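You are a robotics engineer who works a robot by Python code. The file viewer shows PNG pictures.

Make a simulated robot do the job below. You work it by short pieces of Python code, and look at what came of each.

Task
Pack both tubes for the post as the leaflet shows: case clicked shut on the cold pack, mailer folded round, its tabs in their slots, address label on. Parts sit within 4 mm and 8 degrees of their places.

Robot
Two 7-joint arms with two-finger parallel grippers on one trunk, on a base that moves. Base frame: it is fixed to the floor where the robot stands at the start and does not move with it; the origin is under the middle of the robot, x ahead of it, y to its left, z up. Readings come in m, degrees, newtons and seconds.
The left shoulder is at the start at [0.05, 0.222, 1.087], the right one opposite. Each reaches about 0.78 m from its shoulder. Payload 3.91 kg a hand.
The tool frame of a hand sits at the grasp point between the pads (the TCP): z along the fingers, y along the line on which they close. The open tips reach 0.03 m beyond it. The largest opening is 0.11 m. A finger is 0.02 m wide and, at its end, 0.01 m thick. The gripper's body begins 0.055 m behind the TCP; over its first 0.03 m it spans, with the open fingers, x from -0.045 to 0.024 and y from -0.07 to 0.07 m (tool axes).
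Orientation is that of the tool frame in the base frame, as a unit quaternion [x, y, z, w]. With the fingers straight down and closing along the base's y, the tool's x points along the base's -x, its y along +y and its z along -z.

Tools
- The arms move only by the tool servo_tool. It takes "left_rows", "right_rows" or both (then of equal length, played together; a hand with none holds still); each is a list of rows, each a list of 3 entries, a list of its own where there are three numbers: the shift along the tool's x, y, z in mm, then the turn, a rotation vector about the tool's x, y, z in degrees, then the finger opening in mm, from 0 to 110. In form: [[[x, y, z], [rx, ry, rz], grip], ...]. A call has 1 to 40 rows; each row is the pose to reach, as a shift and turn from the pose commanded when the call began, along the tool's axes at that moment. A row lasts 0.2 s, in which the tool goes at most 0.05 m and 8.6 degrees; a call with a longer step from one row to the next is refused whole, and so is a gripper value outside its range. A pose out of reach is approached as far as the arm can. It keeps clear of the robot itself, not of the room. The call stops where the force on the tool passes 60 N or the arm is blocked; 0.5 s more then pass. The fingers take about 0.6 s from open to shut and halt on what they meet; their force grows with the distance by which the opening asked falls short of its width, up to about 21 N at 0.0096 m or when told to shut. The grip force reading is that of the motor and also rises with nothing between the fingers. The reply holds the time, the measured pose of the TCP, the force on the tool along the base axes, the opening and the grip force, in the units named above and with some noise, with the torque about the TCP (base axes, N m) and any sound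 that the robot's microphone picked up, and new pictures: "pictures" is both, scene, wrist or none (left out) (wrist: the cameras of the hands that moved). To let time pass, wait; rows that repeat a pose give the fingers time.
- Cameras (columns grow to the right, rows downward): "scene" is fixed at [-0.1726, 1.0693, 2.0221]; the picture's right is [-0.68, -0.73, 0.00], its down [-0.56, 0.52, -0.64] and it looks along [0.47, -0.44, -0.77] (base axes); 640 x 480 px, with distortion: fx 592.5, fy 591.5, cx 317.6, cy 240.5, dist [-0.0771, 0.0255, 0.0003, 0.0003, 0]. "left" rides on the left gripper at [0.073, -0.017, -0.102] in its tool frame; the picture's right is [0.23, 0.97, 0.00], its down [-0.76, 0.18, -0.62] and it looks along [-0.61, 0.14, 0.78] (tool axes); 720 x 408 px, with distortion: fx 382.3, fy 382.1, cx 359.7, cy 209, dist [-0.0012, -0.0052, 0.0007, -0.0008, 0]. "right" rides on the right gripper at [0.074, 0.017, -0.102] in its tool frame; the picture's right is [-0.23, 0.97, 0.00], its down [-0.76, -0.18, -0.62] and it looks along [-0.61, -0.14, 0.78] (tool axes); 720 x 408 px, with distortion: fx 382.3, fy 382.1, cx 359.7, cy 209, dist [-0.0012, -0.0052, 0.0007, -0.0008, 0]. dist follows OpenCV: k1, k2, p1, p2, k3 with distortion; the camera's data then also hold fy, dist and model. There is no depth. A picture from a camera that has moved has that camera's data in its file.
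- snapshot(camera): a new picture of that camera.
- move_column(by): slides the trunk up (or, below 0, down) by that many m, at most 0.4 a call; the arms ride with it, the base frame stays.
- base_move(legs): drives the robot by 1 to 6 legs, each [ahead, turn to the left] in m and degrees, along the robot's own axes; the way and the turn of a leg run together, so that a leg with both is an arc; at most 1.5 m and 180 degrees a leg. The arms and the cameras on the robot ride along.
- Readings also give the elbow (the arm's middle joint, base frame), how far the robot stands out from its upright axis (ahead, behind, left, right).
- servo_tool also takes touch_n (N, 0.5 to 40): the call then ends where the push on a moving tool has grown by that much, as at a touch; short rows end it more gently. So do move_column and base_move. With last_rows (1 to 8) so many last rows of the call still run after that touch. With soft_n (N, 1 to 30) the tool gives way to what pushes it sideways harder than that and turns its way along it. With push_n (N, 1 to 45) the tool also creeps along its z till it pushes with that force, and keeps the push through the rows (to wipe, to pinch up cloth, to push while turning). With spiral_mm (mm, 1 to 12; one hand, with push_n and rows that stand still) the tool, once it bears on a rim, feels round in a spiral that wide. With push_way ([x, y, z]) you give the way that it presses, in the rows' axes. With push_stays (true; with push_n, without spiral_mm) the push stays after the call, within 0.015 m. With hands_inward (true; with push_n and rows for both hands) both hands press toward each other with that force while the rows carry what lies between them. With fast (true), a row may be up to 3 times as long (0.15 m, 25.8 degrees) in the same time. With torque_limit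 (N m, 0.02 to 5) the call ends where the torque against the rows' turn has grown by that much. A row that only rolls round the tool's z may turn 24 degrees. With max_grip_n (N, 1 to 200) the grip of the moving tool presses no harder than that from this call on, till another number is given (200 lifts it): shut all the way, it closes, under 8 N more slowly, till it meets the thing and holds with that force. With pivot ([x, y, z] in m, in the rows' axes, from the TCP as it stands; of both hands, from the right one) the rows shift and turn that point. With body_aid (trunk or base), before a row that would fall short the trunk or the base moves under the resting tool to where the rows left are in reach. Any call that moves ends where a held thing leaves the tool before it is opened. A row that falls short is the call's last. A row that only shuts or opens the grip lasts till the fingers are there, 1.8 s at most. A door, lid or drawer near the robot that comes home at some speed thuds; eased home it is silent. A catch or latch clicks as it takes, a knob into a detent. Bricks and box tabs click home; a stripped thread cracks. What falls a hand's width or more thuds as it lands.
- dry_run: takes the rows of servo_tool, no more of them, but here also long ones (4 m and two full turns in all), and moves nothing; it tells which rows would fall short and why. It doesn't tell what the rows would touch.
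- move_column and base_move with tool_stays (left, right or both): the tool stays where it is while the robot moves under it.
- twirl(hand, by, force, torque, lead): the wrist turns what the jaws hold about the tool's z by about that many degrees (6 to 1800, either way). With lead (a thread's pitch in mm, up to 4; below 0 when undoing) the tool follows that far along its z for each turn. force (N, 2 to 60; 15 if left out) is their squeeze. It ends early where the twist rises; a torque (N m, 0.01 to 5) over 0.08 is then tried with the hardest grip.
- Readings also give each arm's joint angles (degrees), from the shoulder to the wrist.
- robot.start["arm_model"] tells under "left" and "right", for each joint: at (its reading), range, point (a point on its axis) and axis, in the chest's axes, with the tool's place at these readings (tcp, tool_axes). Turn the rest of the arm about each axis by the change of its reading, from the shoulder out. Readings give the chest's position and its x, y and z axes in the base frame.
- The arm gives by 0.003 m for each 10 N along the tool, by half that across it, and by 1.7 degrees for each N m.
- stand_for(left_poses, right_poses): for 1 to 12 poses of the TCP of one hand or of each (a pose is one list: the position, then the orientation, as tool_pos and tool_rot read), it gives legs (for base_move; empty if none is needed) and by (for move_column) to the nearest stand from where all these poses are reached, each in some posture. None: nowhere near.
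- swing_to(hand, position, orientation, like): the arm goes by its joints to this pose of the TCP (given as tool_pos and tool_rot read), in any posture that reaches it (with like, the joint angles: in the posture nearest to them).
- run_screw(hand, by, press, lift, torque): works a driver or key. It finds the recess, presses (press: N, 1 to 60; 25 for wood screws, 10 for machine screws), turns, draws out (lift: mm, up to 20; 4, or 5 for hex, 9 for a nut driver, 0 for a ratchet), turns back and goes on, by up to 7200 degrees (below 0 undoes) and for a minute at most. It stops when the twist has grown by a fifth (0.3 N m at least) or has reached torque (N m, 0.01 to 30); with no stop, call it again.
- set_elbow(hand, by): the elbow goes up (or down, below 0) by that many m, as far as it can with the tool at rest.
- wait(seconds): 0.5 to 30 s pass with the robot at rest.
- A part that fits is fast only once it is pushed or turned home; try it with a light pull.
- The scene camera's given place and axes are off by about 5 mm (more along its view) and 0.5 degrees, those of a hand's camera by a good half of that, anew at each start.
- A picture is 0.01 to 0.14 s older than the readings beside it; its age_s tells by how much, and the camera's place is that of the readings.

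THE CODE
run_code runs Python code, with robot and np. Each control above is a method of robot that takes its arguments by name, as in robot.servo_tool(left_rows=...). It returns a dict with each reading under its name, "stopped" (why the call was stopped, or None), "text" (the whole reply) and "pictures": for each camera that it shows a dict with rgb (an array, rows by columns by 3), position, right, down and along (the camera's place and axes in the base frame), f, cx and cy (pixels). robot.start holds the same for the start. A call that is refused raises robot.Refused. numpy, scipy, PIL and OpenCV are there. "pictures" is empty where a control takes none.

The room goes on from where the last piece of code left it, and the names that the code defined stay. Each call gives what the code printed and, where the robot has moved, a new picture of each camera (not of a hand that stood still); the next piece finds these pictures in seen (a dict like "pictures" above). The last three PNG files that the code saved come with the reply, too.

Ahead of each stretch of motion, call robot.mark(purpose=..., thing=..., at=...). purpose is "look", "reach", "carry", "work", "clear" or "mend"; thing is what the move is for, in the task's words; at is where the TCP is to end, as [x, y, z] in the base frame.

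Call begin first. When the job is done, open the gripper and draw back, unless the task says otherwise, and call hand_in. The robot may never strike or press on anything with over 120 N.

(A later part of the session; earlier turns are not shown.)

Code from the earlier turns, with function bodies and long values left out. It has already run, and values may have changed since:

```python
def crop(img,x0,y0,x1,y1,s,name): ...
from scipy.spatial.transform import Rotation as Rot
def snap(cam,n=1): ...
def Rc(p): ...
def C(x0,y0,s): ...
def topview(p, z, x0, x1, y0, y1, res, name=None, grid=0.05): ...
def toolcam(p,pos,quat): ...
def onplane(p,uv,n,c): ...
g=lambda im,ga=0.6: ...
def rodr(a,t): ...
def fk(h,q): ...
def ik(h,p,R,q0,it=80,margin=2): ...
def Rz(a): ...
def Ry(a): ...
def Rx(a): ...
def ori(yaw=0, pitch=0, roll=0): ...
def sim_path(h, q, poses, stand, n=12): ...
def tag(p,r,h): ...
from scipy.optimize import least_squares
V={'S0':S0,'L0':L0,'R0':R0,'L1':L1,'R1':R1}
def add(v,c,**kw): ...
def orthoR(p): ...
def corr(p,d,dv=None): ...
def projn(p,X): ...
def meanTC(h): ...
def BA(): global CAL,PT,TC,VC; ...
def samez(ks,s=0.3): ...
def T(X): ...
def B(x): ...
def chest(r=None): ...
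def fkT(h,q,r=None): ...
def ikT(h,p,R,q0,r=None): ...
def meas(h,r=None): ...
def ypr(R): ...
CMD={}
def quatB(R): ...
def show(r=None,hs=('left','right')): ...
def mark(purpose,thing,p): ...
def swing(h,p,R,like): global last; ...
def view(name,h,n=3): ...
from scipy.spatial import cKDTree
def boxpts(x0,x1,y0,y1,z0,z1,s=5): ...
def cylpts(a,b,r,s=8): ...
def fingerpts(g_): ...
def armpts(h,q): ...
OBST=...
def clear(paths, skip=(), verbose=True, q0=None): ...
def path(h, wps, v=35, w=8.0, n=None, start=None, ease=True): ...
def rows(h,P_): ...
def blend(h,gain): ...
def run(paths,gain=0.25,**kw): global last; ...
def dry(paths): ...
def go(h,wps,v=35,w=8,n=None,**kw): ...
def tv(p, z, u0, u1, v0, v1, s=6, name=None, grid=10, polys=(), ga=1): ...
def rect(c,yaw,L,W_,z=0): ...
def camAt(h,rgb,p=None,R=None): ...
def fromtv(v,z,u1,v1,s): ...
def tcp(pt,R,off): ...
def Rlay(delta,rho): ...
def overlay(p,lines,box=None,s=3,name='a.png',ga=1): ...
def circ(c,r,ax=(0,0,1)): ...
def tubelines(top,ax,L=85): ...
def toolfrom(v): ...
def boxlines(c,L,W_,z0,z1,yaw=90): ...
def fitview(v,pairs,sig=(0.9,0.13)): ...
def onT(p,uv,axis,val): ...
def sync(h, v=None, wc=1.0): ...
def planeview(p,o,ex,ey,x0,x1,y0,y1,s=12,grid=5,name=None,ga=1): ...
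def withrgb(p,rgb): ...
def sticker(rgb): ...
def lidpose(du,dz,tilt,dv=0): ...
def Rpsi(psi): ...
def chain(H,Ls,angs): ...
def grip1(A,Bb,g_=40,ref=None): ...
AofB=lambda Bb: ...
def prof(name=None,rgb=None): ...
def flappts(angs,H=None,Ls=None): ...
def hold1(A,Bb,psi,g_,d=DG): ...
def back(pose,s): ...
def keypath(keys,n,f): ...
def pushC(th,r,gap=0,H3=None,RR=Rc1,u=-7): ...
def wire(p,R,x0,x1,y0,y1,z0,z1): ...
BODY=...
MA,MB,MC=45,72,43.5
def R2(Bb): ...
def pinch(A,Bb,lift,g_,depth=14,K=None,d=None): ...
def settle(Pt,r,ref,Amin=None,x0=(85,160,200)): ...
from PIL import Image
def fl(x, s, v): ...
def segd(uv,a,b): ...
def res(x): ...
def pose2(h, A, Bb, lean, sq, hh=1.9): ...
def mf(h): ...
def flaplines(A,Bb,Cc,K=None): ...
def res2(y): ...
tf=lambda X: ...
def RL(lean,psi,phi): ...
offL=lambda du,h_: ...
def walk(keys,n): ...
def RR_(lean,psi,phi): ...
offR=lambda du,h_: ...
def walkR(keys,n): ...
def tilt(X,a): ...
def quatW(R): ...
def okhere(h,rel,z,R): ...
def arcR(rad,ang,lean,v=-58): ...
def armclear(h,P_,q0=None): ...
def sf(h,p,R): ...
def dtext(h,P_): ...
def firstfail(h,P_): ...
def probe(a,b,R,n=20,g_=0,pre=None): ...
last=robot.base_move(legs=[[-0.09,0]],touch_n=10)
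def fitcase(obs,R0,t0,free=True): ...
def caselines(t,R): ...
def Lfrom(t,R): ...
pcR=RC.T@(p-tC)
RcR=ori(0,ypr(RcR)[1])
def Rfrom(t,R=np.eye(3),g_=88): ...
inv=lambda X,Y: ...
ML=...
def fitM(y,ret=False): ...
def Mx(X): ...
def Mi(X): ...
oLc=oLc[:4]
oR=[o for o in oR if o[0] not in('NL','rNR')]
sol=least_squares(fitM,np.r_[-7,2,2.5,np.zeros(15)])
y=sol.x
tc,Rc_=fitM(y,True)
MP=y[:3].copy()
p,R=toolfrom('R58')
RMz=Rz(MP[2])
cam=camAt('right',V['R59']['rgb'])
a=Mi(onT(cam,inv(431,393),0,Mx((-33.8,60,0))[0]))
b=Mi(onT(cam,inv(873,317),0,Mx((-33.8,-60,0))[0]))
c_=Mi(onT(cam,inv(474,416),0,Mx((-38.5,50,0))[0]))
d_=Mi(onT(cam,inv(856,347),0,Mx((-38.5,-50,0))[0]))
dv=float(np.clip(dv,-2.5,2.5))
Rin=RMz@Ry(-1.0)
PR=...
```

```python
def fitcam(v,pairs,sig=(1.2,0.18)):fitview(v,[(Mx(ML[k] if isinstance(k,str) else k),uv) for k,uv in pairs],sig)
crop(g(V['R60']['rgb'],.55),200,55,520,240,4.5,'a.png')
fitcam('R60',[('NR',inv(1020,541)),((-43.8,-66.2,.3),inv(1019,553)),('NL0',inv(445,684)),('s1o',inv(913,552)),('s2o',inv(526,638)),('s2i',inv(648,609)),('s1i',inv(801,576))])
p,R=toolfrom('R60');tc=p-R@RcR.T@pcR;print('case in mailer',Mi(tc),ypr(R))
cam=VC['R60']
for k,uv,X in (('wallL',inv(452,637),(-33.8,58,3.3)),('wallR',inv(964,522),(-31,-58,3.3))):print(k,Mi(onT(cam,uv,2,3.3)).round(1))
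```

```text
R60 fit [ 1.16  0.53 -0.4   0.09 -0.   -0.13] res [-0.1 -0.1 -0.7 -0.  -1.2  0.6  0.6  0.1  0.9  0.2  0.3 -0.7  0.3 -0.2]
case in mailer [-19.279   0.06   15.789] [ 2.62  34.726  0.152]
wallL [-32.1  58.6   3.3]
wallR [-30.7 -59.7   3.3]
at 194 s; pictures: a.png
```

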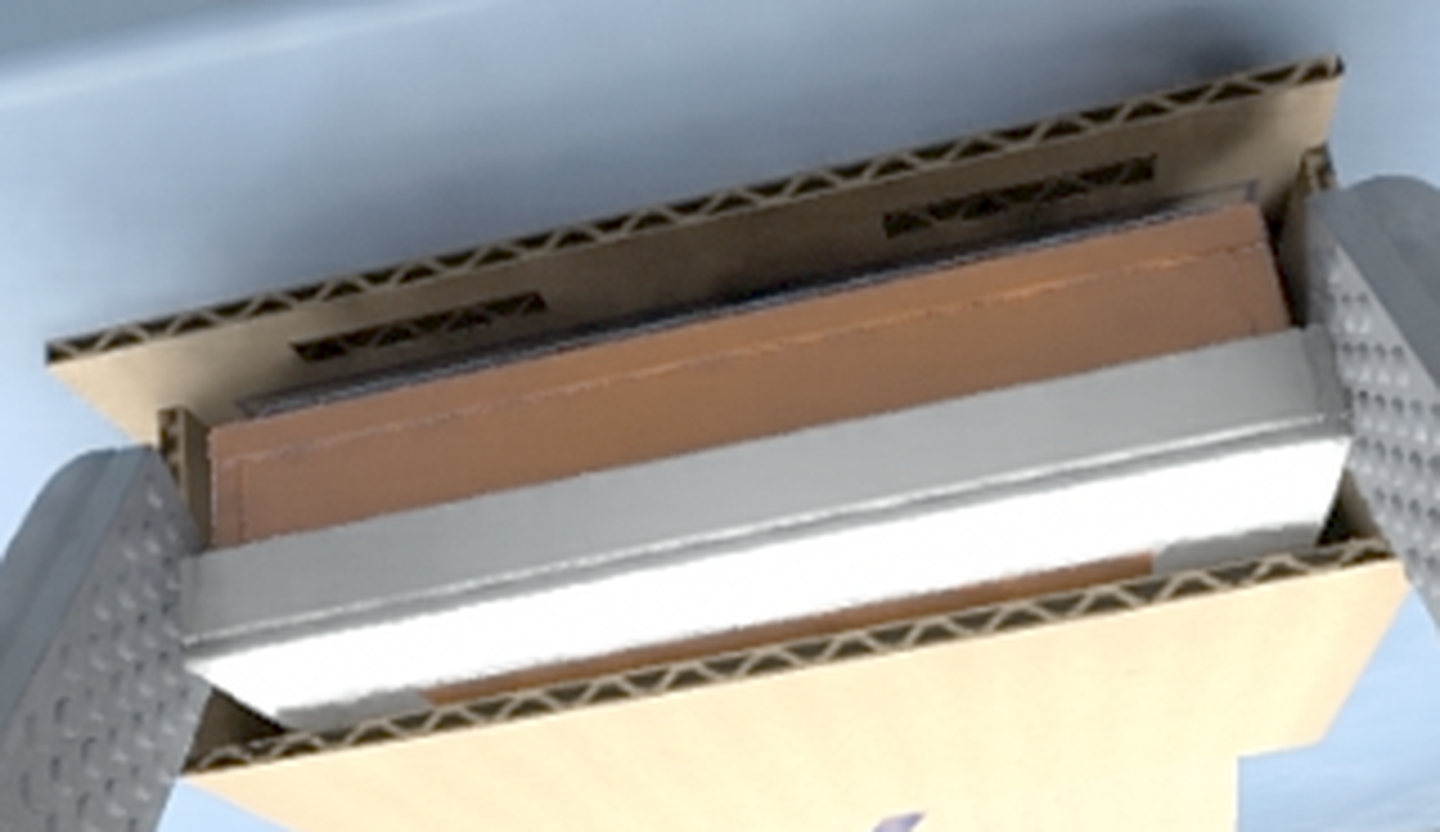

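```python
pr,Rr,_=CMD['right'];pr=pr+[0,0,-0.7]
run({'right':[(pr,Rr,88),(pr,Rr,110)]},gain=0)
p1=pr+RMz@[-19,0,-6.5]
mark('work','case (push it home on the cold pack)',p1+RMz@[27,0,0])
run({'right':path('right',[(p1,Rr,110)],n=3)+[(p1,Rr,110),(p1,Rr,56)]+[(p1+RMz@[d,0,0],Rr,56) for d in(4,8,12,16,20,22)]},gain=0)
VC['L53']=withrgb(VC['L52'],snap('left',5)['rgb'])
planeview(VC['L53'],Mx((0,33,0)),RMz@[-1,0,0],[0,0,1],15,115,0,55,14,5,'a.png',.7)
view('R61','right');crop(g(V['R61']['rgb'],.6),200,55,520,255,4.5,'b.png')
```

```text
right meas-cmd [-1.  -1.6 -0.1] [ 0.06 -0.15 -0.11]
t 195.0 stopped None chest [-434.  -26.  229.]
right [-69.8   0.3  48.5] [ 2.7 34.8  0.1] fk [-69.2   0.9  49.3] F [ 0.8  1.  -0.6] M [ 0.    0.   -0.01] open 0.11 0.1 q [  97.   11. -100.  124.   59.  -93.  114.]
right joints allow a turn about the tool's z of : [70.0, -310.0]
right meas-cmd [-0.5 -0.3 -1.5] [ 0.06 -0.15 -0.11]
t 198.3 stopped None chest [-434.  -26.  229.]
right [-66.2   1.8  40.6] [ 2.7 34.8  0.1] fk [-65.9   1.8  41.4] F [-1.3 -0.2  0. ] M [ 0.    0.02 -0.03] open 0.0562 0.0 q [  96.   11. -102.  123.   58.  -91.  114.]
right joints allow a turn about the tool's z of : [80.0, -310.0]
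at 198 s; pictures: scene, right, a.png, b.png
```

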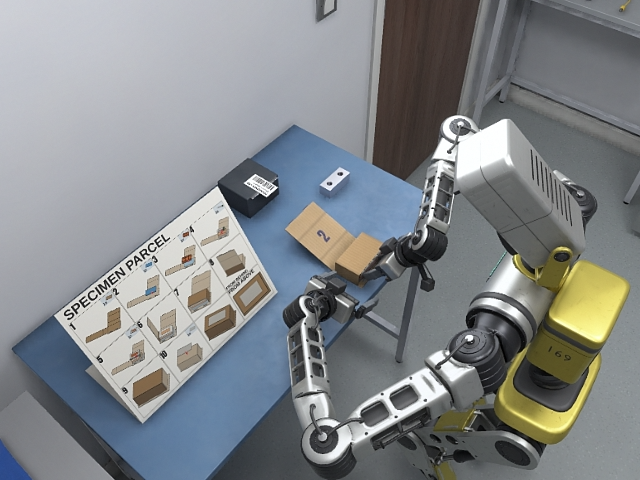

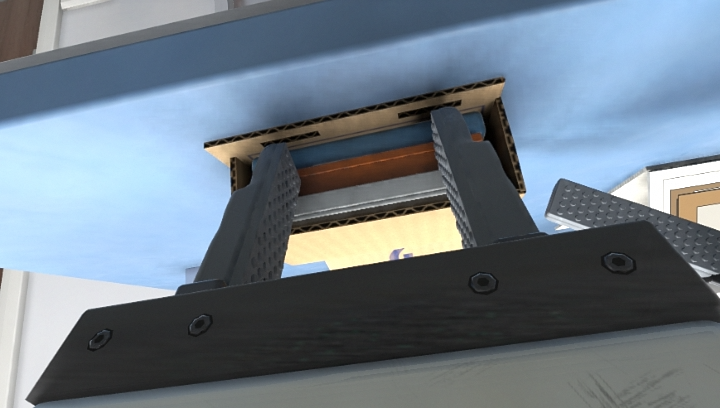

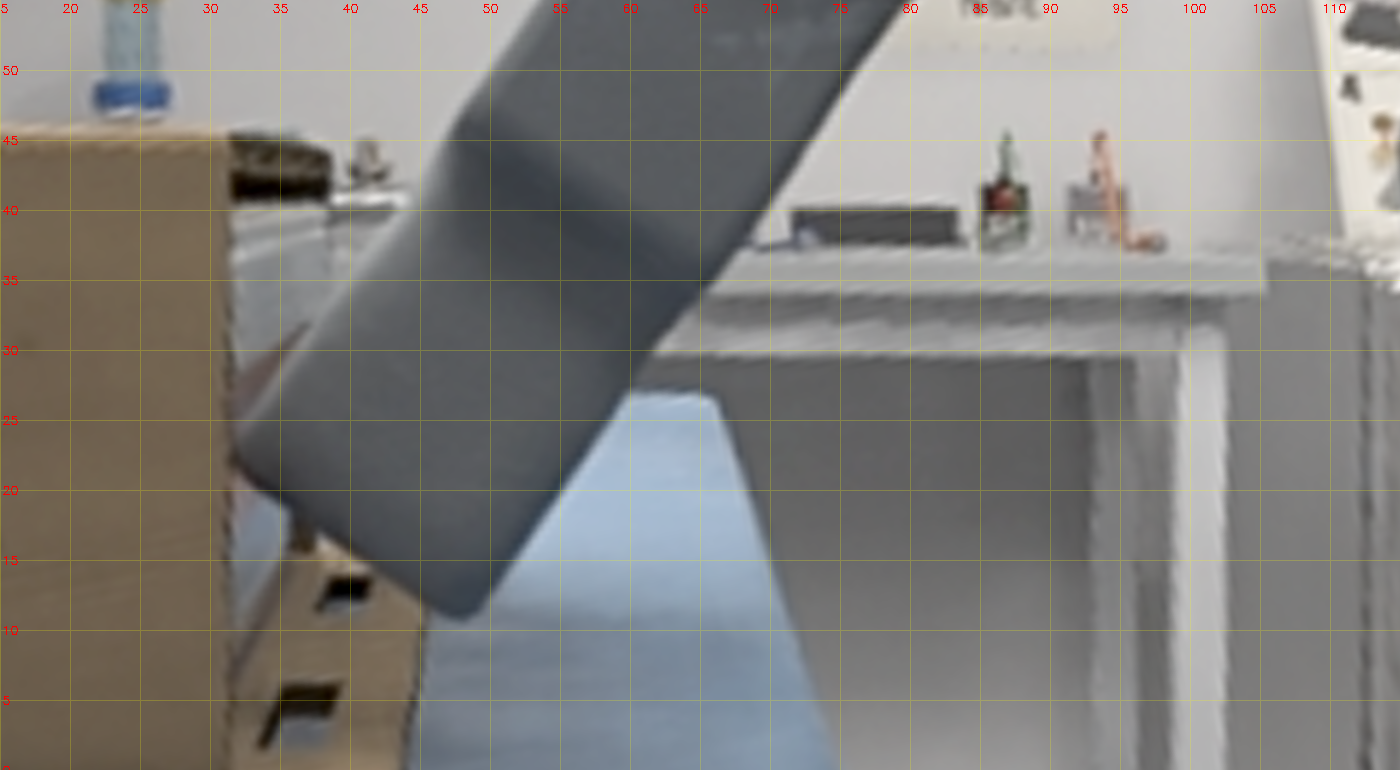

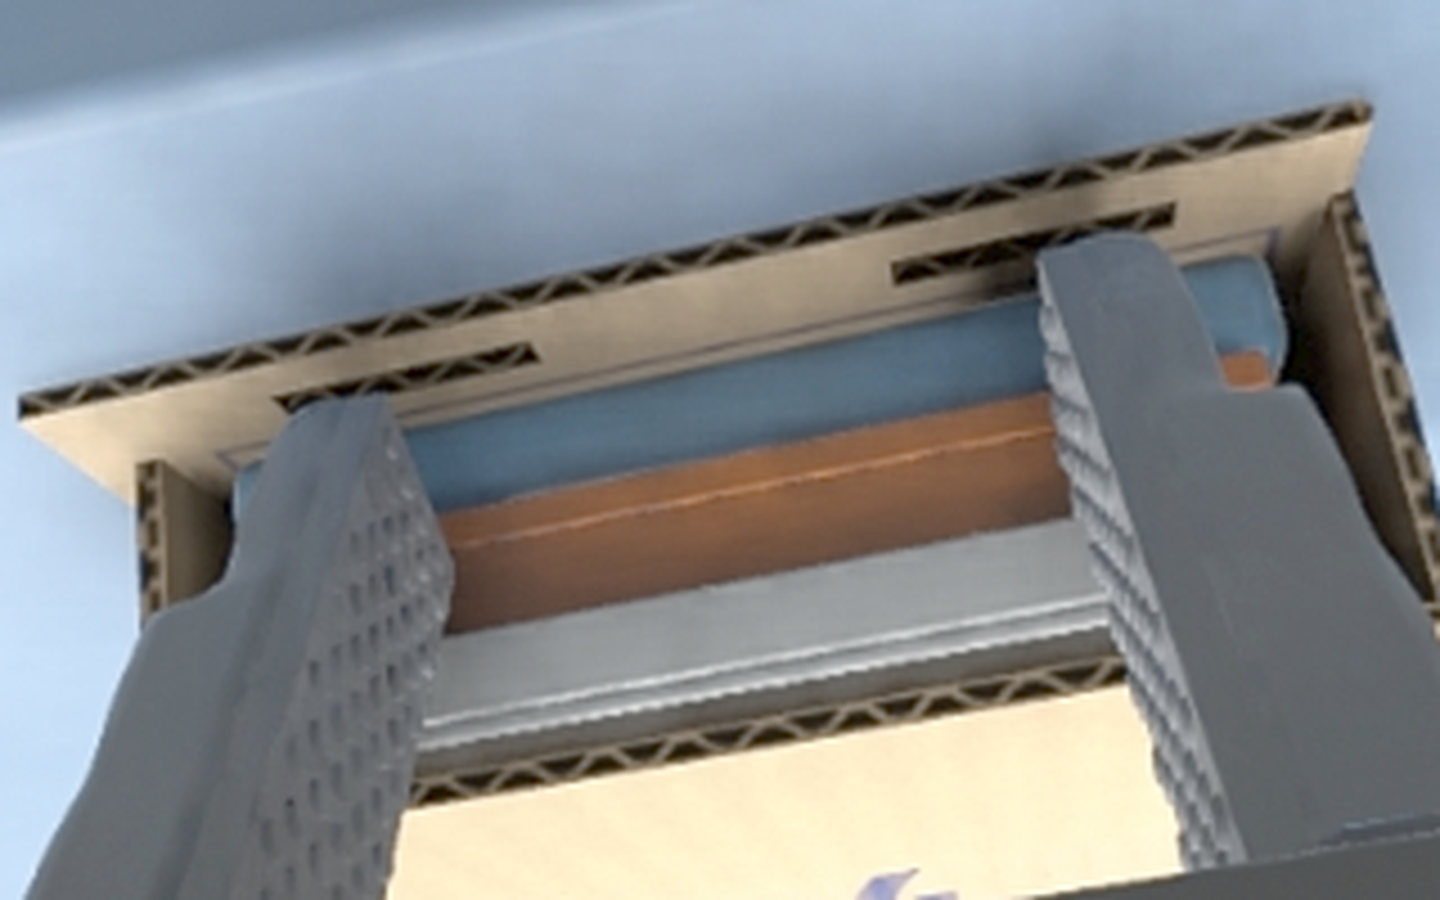

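```python
ce=C(200,55,4.5)
fitcam('R61',[('NR',ce(18,423)),((-43.8,-66.2,.3),ce(17,397)),('NL0',ce(1366,96)),('s1o',ce(272,399)),('s2o',ce(1176,200)),('s2i',ce(890,263)),('s1i',ce(531,341)),('rNR',ce(217,452)),('rNL',ce(1279,228))])
for k,uv,z in (('tray bottom',ce(442,517),15.3),('tray bottom',ce(1050,391),15.3),('tray corner',ce(1259,350),15.3),('lid rim',ce(446,635),28.5),('lid rim',ce(1070,516),28.5)):print(k,Mi(onT(VC['R61'],uv,2,z)).round(1))
p,R=toolfrom('R61');tipu=Mi(p+R@[-10,0,30]);print('tip',tipu)
d=float(np.clip((-27-tipu[0])*0.5+0.5*4.3,2,5));print(d)
pr,Rr,_=CMD['right']
run({'right':[(pr+RMz@[d*k,0,0],Rr,56) for k in(.6,1)]},gain=0)
view('R62','right');crop(g(V['R62']['rgb'],.6),200,55,520,255,4.5,'b.png')
```

```text
R61 fit [ 0.03  0.33 -0.62  0.03  0.02 -0.03] res [-0.3  0.1 -0.1 -0.4 -0.9 -0.  -0.2 -0.3  0.9  0.1  0.1  0.   0.1  0.   0.5  0.4 -0.  -0. ]
tray bottom [-30.3 -29.8  15.3]
tray bottom [-30.7  29.2  15.3]
tray corner [-30.4  48.1  15.3]
lid rim [-33.1 -29.5  28.5]
lid rim [-32.7  28.5  28.5]
tip [-30.307   0.216  20.907]
3.8034172833524624
right meas-cmd [-0.3 -0.1 -1.8] [ 0.06 -0.15 -0.11]
t 198.9 stopped None chest [-434.  -26.  229.]
right [-62.2   2.2  40.3] [ 2.7 34.8  0.1] fk [-63.2   2.3  41.4] F [-0.2 -0.6 -0.6] M [ 0.07 -0.02 -0.01] open 0.0562 0.0 q [  96.   11. -102.  122.   58.  -91.  114.]
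right joints allow a turn about the tool's z of : [80.0, -310.0]
at 199 s; pictures: scene, b.png
```

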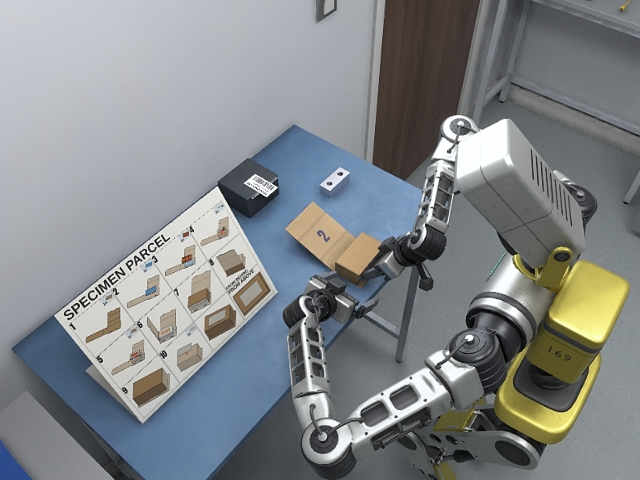

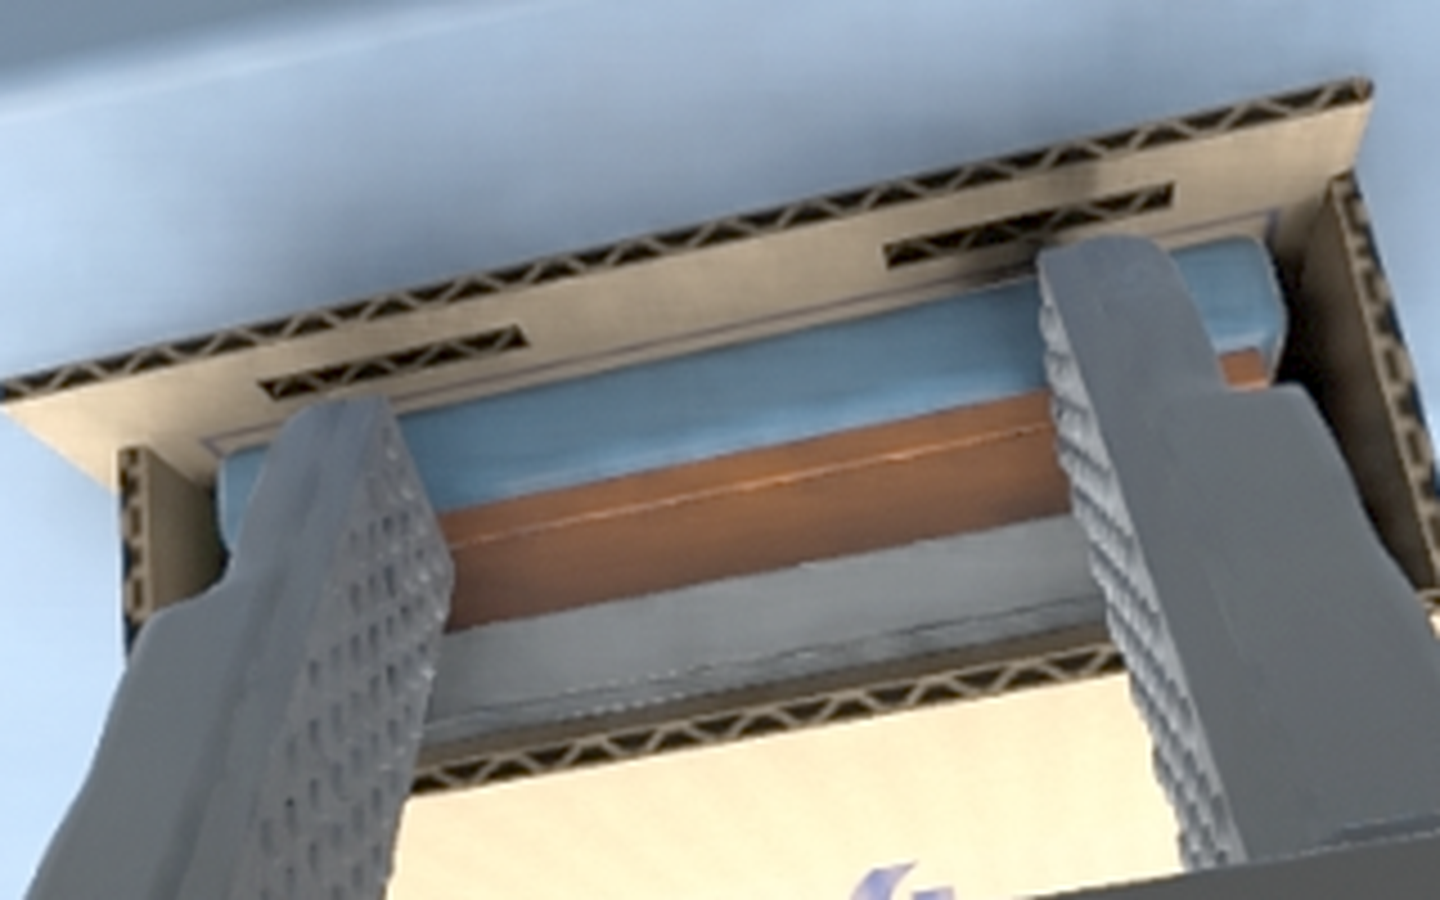

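```python
fitcam('R62',[('NL0',ce(1368,73)),('s1o',ce(257,383)),('s2o',ce(1173,181)),('s2i',ce(881,246)),('s1i',ce(519,324)),('rNR',ce(199,438)),('rNL',ce(1278,209))])
for k,uv,z in (('tray bottom',ce(441,514),15.3),('tray bottom',ce(1050,387),15.3),('tray corner',ce(1259,347),15.3),('lid rim',ce(446,633),28.5),('lid rim',ce(1070,514),28.5)):print(k,Mi(onT(VC['R62'],uv,2,z)).round(1))
KM=np.array([36.35,1.8])
def flapM(A,Bb,Cc):
    P_=chain(KM,[MA,MB,MC],[A,Bb,Cc])
    return [Mx([(p[0],v,p[1]) for p in P_]) for v in(58.1,-58.1)]+[Mx([(p[0],58.1,p[1]),(p[0],-58.1,p[1])]) for p in P_]
overlay(VC['R55'],flapM(17,24,24),(0,0,400,220),3,'a.png')
RP=RMz@ori(90,50);offP=np.array([10,0,30.]);VT=-44
SIL=np.array([[-10,0],[-15,30.0],[-15,37.9],[10,0]])
def pushseq(keys,n,d0):
    ks=keypath(np.array(keys,float),n*10,lambda *a:a);out=[];A,Bb=keys[0];j=None;d=d0;X=None
    for A,Bb in [tuple(keys[0])]+ks:
        b=np.radians(Bb);t=np.array([np.cos(b),np.sin(b)]);nr=np.array([np.sin(b),-np.cos(b)]);c=chain(KM,[MA],[A])[-1]+1.5*nr
        jn=int(np.argmin(SIL@nr))
        if j is not None and jn!=j:d+=(SIL[jn]-SIL[j])@t
        j=jn;out.append((c+d*t-SIL[j],A,Bb,d))
    return out
def Rpush(X,v=VT,g_=0):return (tcp(Mx((X[0],v,X[1])),RP,offP),RP,g_)
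sq_=pushseq([(17,24),(38,58),(55,88),(63,103),(72,121),(80,138)],16,92)
for o in sq_[::20]:print(o[0].round(1),np.round(o[1:],1))
X0=sq_[0][0]+[0,-3]
sync('right','R62');sync('left','L52')
pr,Rr,_=CMD['right']
PR=path('right',[(pr+[-16,-2,8],Rr,56),((-85,-70,70),ori(22,36),30),((0,-135,66),ori(62,42),0),((120,-125,48),ori(88,48),0),Rpush(X0,-80),Rpush(X0,-56)],v=34,w=8)
RHo2=RMz@ori(315,62);offH2=np.array([10,0,30.]);ph=tcp(Mx((0,12,44.8)),RHo2,offH2)
PL=path('left',[((-48,95,82),ori(288,60),40),(ph+[-4,6,12],RHo2,0),(ph+[0,0,3],RHo2,0)],n=9)+[(ph+[0,0,z],RHo2,0) for z in(0,-2.5,-4.3)]
PL=[tuple(CMD['left'])]*(len(PR)-len(PL))+PL
OBST['stack']=Mx(boxpts(-33.8,33.8,-60,60,3,44.8,3))
def flappts(A,Bb,Cc):
    P_=chain(KM,[MA,MB,MC+3],[A,Bb,Cc]);return Mx(np.vstack([np.array([(x[0],v,x[1]) for x in np.linspace(a,b,20) for v in np.linspace(-58,58,35)]) for a,b in zip(P_,P_[1:])]))
OBST['flap']=flappts(17,24,24)
print(len(PR));q=clear({'right':PR[2:],'left':PL[2:]},skip=('table',));dry({'right':PR,'left':PL})
OBST['flap']=flappts(80,138,145);clear({'left':PL[-1:]},skip=('table','stack'),q0=q);OBST['flap']=flappts(17,24,24)
```

```text
R62 fit [ 0.54  0.08 -1.77 -0.04  0.05 -0.01] res [-1.2  0.1 -0.7 -0.3  1.  -0.1  0.5 -0.3 -0.1 -0.   0.6  0.3 -0.   0.1]
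tray bottom [-27.3 -29.5  15.3]
tray bottom [-28.   29.6  15.3]
tray corner [-27.6  48.5  15.3]
lid rim [-29.8 -29.3  28.5]
lid rim [-29.5  28.9  28.5]
[179.   13.1] [17 24 92]
[165.2  39. ] [25.9 38.  92. ]
[145.7  61.5] [34.7 52.4 92. ]
[121.8  78.6] [43.1 66.8 92. ]
[95.1 89.7] [51.2 81.2 92. ]
[67.8 94.3] [59.1 95.6 84.1]
[47.4 94.1] [ 66.5 109.9  53.7]
[30.  90.1] [ 73.6 124.3  53.7]
[15.3 83.2] [ 80.  138.   53.7]
sync right [-62.4   2.1  41. ] [ 2.76 34.77  0.07]
sync left [-55.4 114.5  50.9] [-89.97  58.25  -0.19]
17
{'l -ikerr': (-0.1, 11), 'l fing/table': (29.0, 0), 'l fing/stack': (0.3, 13), 'l fing/flap': (42.1, 2), 'l body/table': (18.5, 0), 'l body/stack': (33.3, 14), 'r -ikerr': (-6.7, 2), 'r fing/table': (12.6, 13), 'r fing/rack': (20.3, 12), 'r fing/stack': (16.4, 0), 'r fing/flap': (10.9, 14), 'r body/table': (23.6, 13), 'r body/rack': (5.6, 13), 'r body/flap': (49.4, 14)} {'right': [83.0, 19.0, -90.0, 43.0, 137.0, -68.0, -80.0], 'left': [9.0, 4.0, -18.0, 135.0, -152.0, 81.0, 169.0]}
every row is in reach
{'l -ikerr': (-0.0, 0), 'l fing/table': (43.0, 0), 'l fing/flap': (11.3, 0), 'l body/flap': (1.1, 0), 'hands': (0.4, 0)} {'left': [9.0, 4.0, -18.0, 135.0, -152.0, 81.0, 169.0]}
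at 199 s; pictures: scene, a.png
```

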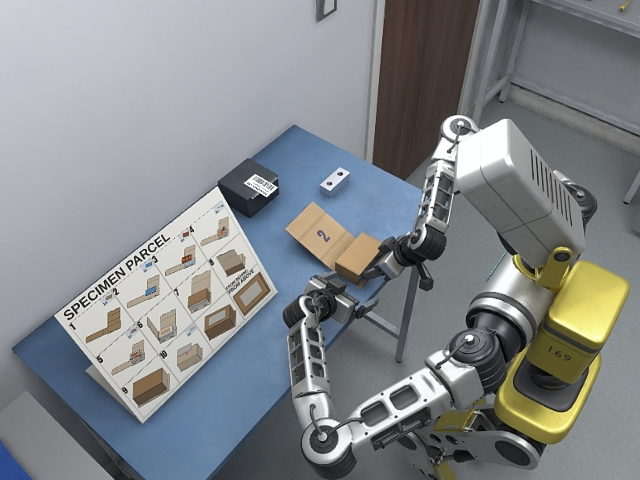

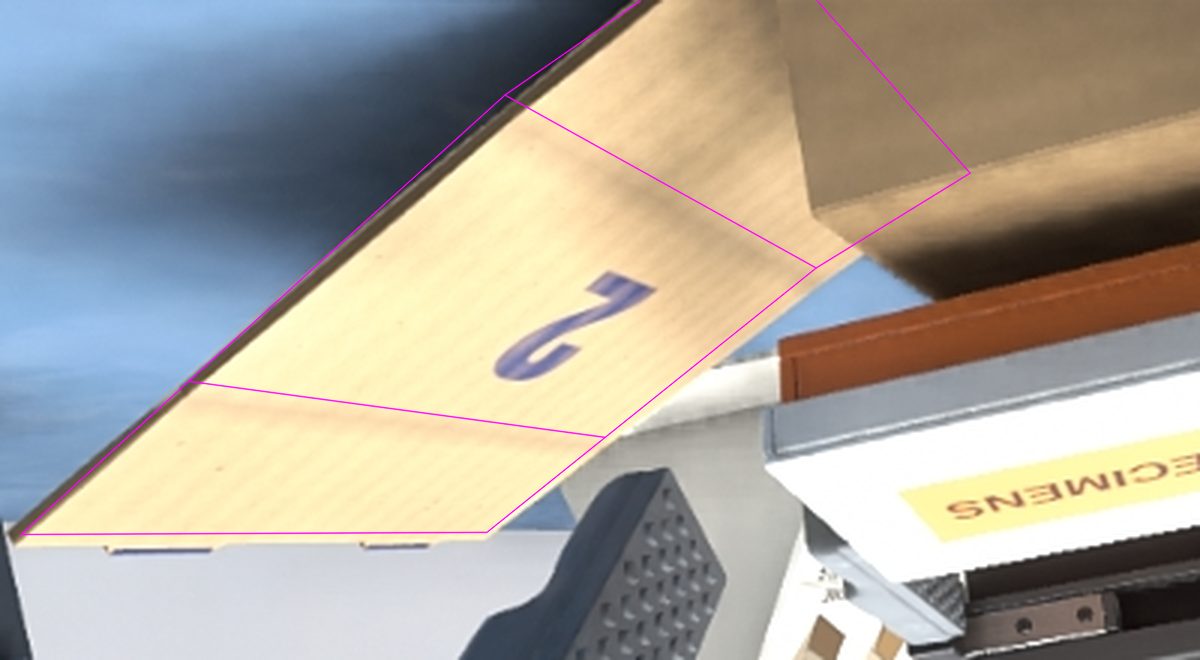

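```python
sweep=cKDTree(np.vstack([flappts(A,Bb,Bb+8) for A,Bb in((55,88),(63,103),(68,112),(72,121),(76,130),(80,138))]))
q0=last['left_joint angles']
for yaw,lean,tu,tv_ in ((270,64,-8,30),(270,64,-14,30),(285,64,-5,25),(295,64,-3,25),(295,64,-3,18),(305,64,0,25),(295,66,0,28)):
    R=RMz@ori(yaw,lean);p=tcp(Mx((tu,tv_,44.8)),R,offH2);q,e=ikT('left',p,R,q0);body=BODY['left']@R.T+p
    print(yaw,lean,tu,tv_,'fing',sweep.query(fingerpts(0)@R.T+p)[0].min().round(1),'body',sweep.query(body)[0].min().round(1),'low',body[body[:,0]>-92,2].min().round(),q.round())
```

```text
270 64 -8 30 fing 0.8 body 24.3 low 19.0 [ 65.  54. -74. 109. -55.  45. 121.]
270 64 -14 30 fing 3.4 body 24.3 low 19.0 [ 65.  55. -74. 110. -55.  44. 121.]
285 64 -5 25 fing 2.4 body 13.1 low 19.0 [ 70.  58. -83. 120. -76.  26. 148.]
295 64 -3 25 fing 4.7 body 8.6 low 19.0 [  31.   46.  -39.  126. -110.   48.  170.]
295 64 -3 18 fing 4.1 body 2.4 low 19.0 [  30.   43.  -37.  126. -112.   51.  170.]
305 64 0 25 fing 6.3 body 3.8 low 69.0 [  15.   23.  -19.  132. -131.   70.  170.]
295 66 0 28 fing 3.9 body 12.9 low 14.0 [  36.   52.  -46.  126. -107.   39.  170.]
at 199 s; pictures: none, as the robot has not moved
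```

```python
RHo2=RMz@ori(273,65);ph=tcp(Mx((-10,28,44.8)),RHo2,offH2)
sweep=cKDTree(np.vstack([flappts(A,Bb,Bb+8) for A,Bb in((55,88),(62,103),(67,120),(70,133))]))
print(sweep.query(fingerpts(0)@RHo2.T+ph)[0].min(),sweep.query(BODY['left']@RHo2.T+ph)[0].min())
sq_=pushseq([(19,23.5),(38,58)],4,80);X0=sq_[0][0]+[0,-1.0];print(X0)
PR=path('right',[(pr+[-16,-2,8],Rr,56),((-85,-70,70),ori(22,36),30),((0,-135,66),ori(62,42),0),((112,-125,46),ori(88,48),0),Rpush(X0,-82),Rpush(X0,-52)],v=34,w=8)
PL=path('left',[((-42,92,80),ori(271,62),30),(ph+[-2,6,11],RHo2,0),(ph+[0,0,3],RHo2,0)],n=7)+[(ph+[0,0,z],RHo2,0) for z in(0,-2.5,-4.5,-4.5)]
PL=[tuple(CMD['left'])]*(len(PR)-len(PL))+PL
q=clear({'right':PR[2:],'left':PL[2:]},skip=('table',));print([round(cKDTree(OBST['stack']).query(fingerpts(g_)@R.T+p)[0].min()) for p,R,g_ in PL])
mark('reach','mailer flap 2',PR[-1][0])
run({'right':PR,'left':PL},gain=0)
view('R63','right');view('L54','left')
overlay(VC['R63'],flapM(19,23.5,23.5),None,2,'a.png')
```

```text
10.110848487302182 23.154836119978704
[167.861   8.075]
{'l -ikerr': (-0.2, 9), 'l fing/table': (29.0, 0), 'l fing/stack': (0.1, 12), 'l fing/flap': (42.1, 3), 'l body/table': (14.6, 13), 'r -ikerr': (-6.7, 2), 'r fing/table': (10.6, 14), 'r fing/rack': (22.1, 12), 'r fing/stack': (16.3, 0), 'r fing/flap': (6.2, 14), 'r body/table': (21.6, 14), 'r body/rack': (16.6, 13), 'r body/flap': (45.0, 14)} {'right': [83.0, 22.0, -91.0, 49.0, 136.0, -65.0, -78.0], 'left': [64.0, 55.0, -75.0, 111.0, -56.0, 40.0, 123.0]}
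[19, 19, 19, 19, 19, 19, 18, 18, 14, 12, 12, 7, 3, 1, 0, 1, 1]
right meas-cmd [2.3 0.2 0.8] [-0.25  0.2  -0.32]
left meas-cmd [-1.7 -1.8  4.9] [-0.28 -0.49  0.12]
t 202.8 stopped None chest [-434.  -26.  229.]
right [163.7 -56.5  35.8] [92.2 49.8  0.3] fk [162.8 -55.8  36.2] F [-0.1  0.1  0.2] M [0.   0.02 0.  ] open 0.0 16.1 q [ 82.  21. -89.  48. 134. -66. -77.]
left [-25.   52.   66.9] [-85.1  65.3   1.1] fk [-24.2  51.8  67.2] F [0.7 0.2 7. ] M [-0.18 -0.01  0.02] open 0.0 16.4 q [ 64.  55. -74. 112. -56.  39. 123.]
left joints allow a turn about the tool's z of : [300.0, -120.0]
right joints allow a turn about the tool's z of : [260.0, -100.0]
at 203 s; pictures: scene, right, left, a.png
```

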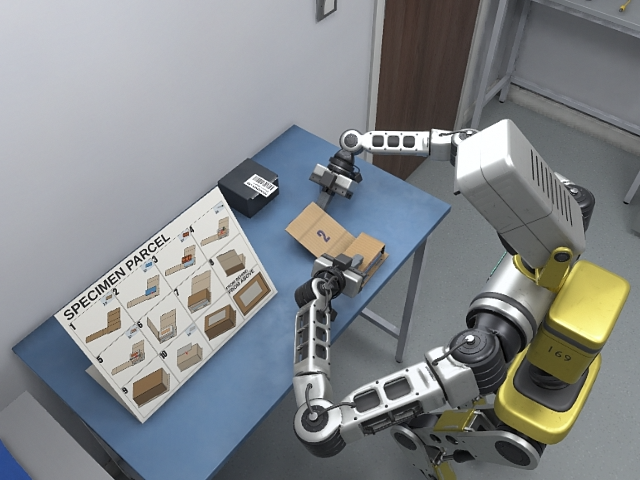

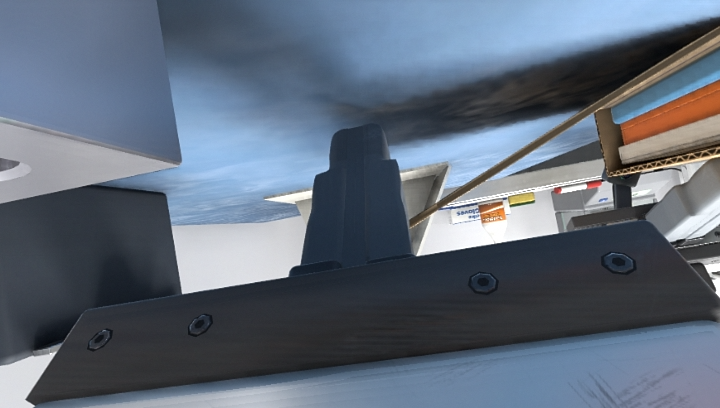

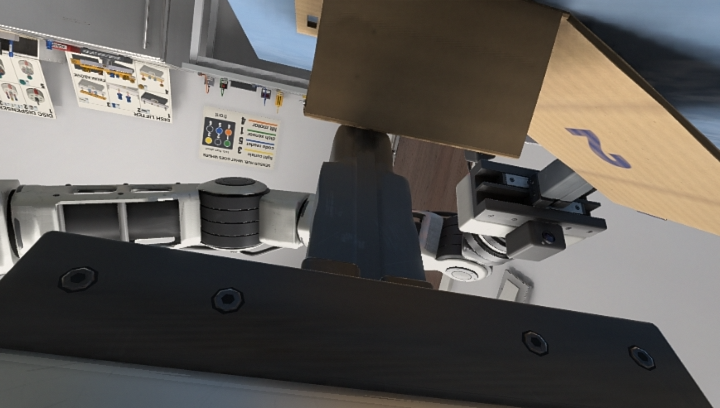

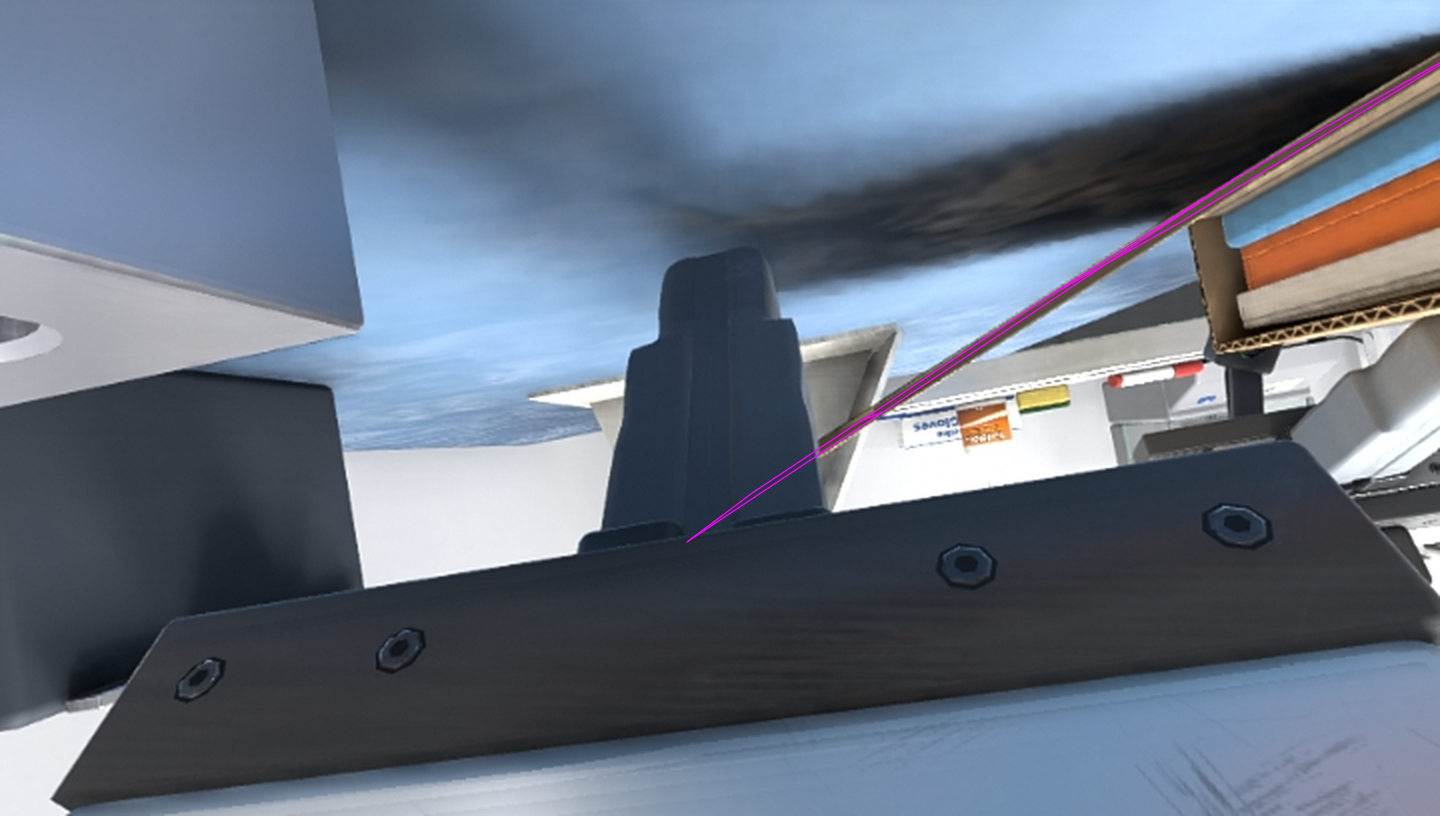

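```python
sync('right','R63',0.5)
sq_=pushseq([(19,23.5),(38,58),(54,88),(60,103),(66,120),(70,133)],16,85)
Bs=np.array([o[2] for o in sq_]);at=lambda b:sq_[int(np.argmin(abs(Bs-b)))]
pl,Rl,_=CMD['left']
PR=[Rpush(sq_[0][0]+[-2,-2.5],-48),Rpush(sq_[0][0]+[0,-0.7],-44)]+[Rpush(at(b)[0]) for b in(28,35,43,51,59,67,74,81,86,88)]
PL=[(pl+[0,0,-2.5],Rl,0)]+[(pl+[0,0,-4.5],Rl,0)]*(len(PR)-1)
mark('work','mailer flap 2',Rpush((-10,50))[0])
run({'right':PR,'left':PL},gain=0)
view('R64','right');view('L55','left')
overlay(VC['R64'],flapM(54,88,90),None,2,'a.png');overlay(VC['L55'],flapM(54,88,90)+[Mx(l) for l in boxlines((0,0),120,67.6,1.8,44.8)],None,2,'b.png',.75)
```

```text
sync right [163.4 -56.5  35.7] [92.36 49.79  0.35]
right meas-cmd [-2.1 -0.3 -0.4] [ 0.1  -0.09  0.26]
left meas-cmd [ 0.1 -0.2  9.1] [-1.06 -0.88  0.09]
t 205.5 stopped None chest [-435.  -24.  228.]
right [ 73.3 -53.2 111.8] [93.2 50.1 -0.2] fk [ 72.4 -51.5 111.4] F [ 1.1 -0.1  0.5] M [ 0.01  0.05 -0.01] open 0.0 16.1 q [ 93.  38. -93.  85. 132. -55. -57.]
left [-23.1  53.7  66.6] [-85.8  66.1   1.9] fk [-23.7  54.8  65.3] F [-0.3  0.7 16.8] M [-0.33 -0.01  0.01] open 0.0 16.7 q [ 63.  55. -73. 111. -56.  39. 122.]
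left joints allow a turn about the tool's z of : [300.0, -120.0]
right joints allow a turn about the tool's z of : [240.0, -120.0]
at 206 s; pictures: scene, right, a.png, b.png
```

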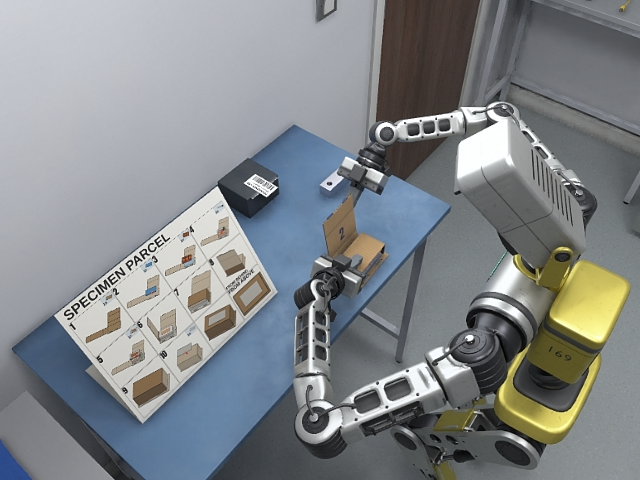

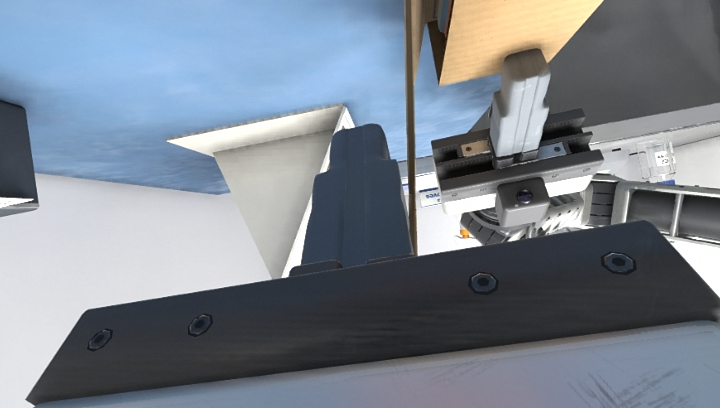

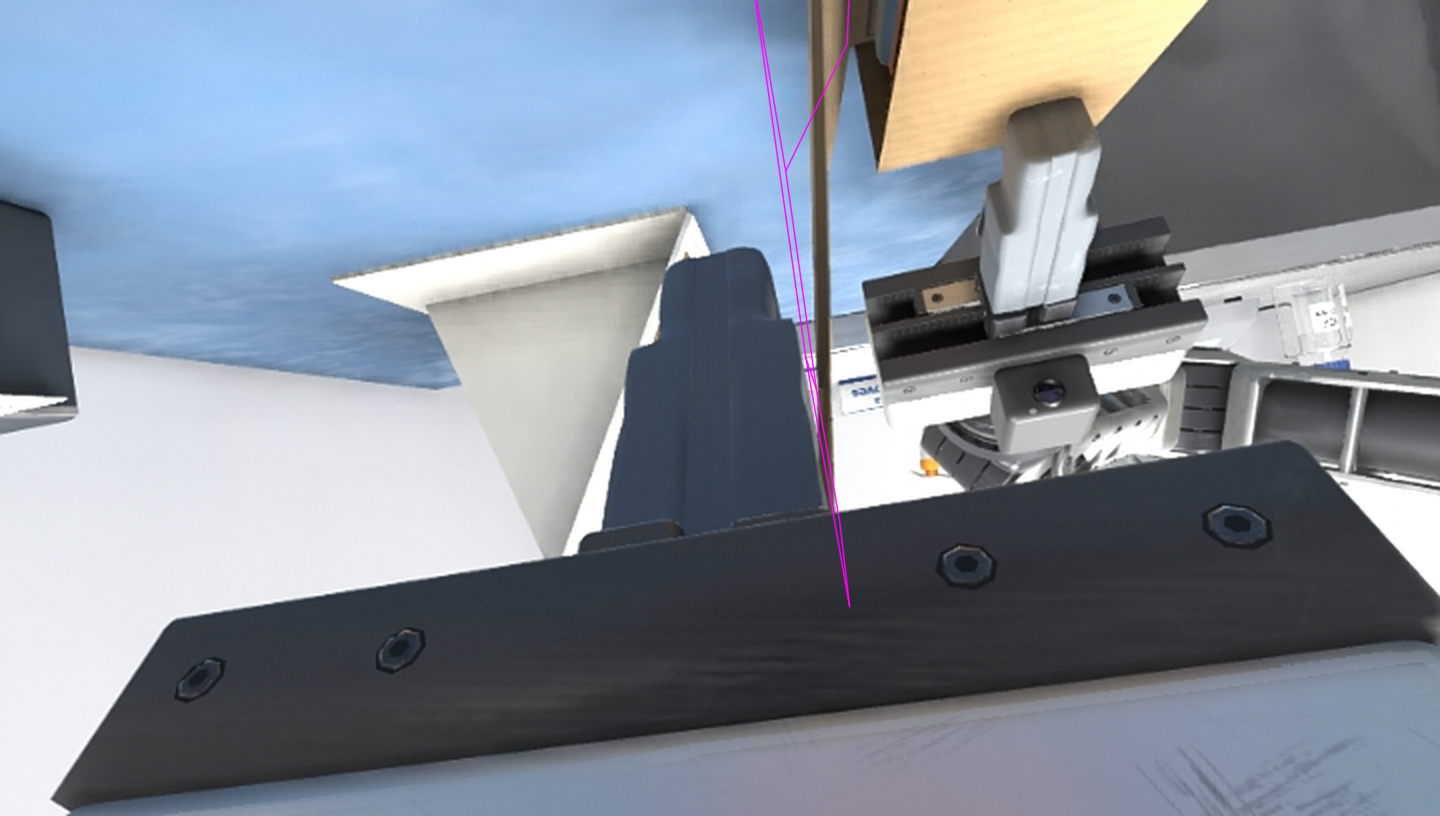

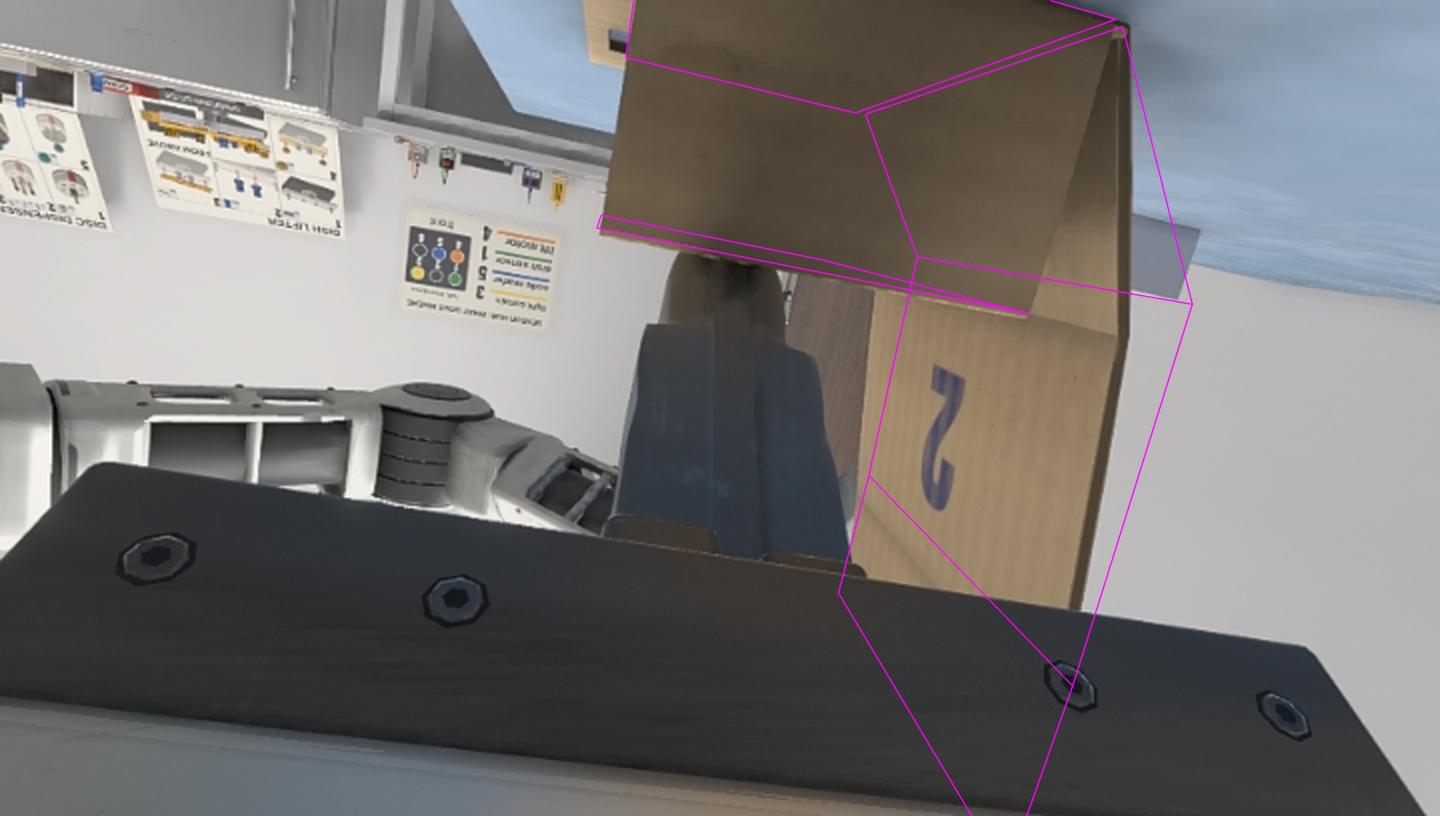

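```python
def tipat(A,Bb,d):
    b=np.radians(Bb);t=np.array([np.cos(b),np.sin(b)]);nr=np.array([np.sin(b),-np.cos(b)])
    return chain(KM,[MA],[A])[-1]+1.5*nr+d*t+[10,0]
sync('right','R64',0.5)
print(Mi(CMD['right'][0]+CMD['right'][1]@offP))
Xs=[(74,88.2),(63,91.3),(52,93.4),tipat(88,100,48),tipat(89,108,48),tipat(88.5,116,48),tipat(87,123,48),tipat(85.5,127,48),tipat(85,128,48),tipat(85,128,48),tipat(85,128,48)]
print(np.round(Xs,1))
run({'right':[Rpush(X) for X in Xs]},gain=0);print(mf('right'),mf('left'))
view('R65','right');VC['L56']=withrgb(VC['L55'],snap('left',3)['rgb'])
overlay(VC['R65'],flapM(85,128,130),None,2,'a.png');overlay(VC['L56'],flapM(85,128,130),None,2,'b.png',.75)
```

```text
sync right [ 73.3 -52.8 111.8] [93.24 50.13 -0.27]
[ 80.01  -43.719  84.916]
[[74.  88.2]
 [63.  91.3]
 [52.  93.4]
 [41.1 94.3]
 [33.7 92.9]
 [27.8 90.6]
 [23.8 87.8]
 [22.2 85.9]
 [21.9 85.4]
 [21.9 85.4]
 [21.9 85.4]]
right meas-cmd [-0.2 -0.2  2.3] [ 0.06 -0.28 -0.1 ]
t 207.8 stopped None chest [-435.  -26.  227.]
right [ 15.  -56.  114.6] [93.1 50.  -0.4] fk [ 13.9 -56.2 113.7] F [ 1.5 -0.7  4.3] M [ 0.04 -0.03 -0.01] open 0.0 16.2 q [ 96.  46. -96. 102. 129. -48. -49.]
left_mean force : [-0.11, 0.19, 16.3]
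right_mean force : [2.0, -1.5, 4.69]
right joints allow a turn about the tool's z of : [240.0, -130.0]
[ 1.8 -1.8  4.7] [-0.1  0.2 16.3]
at 208 s; pictures: scene, right, a.png, b.png
```

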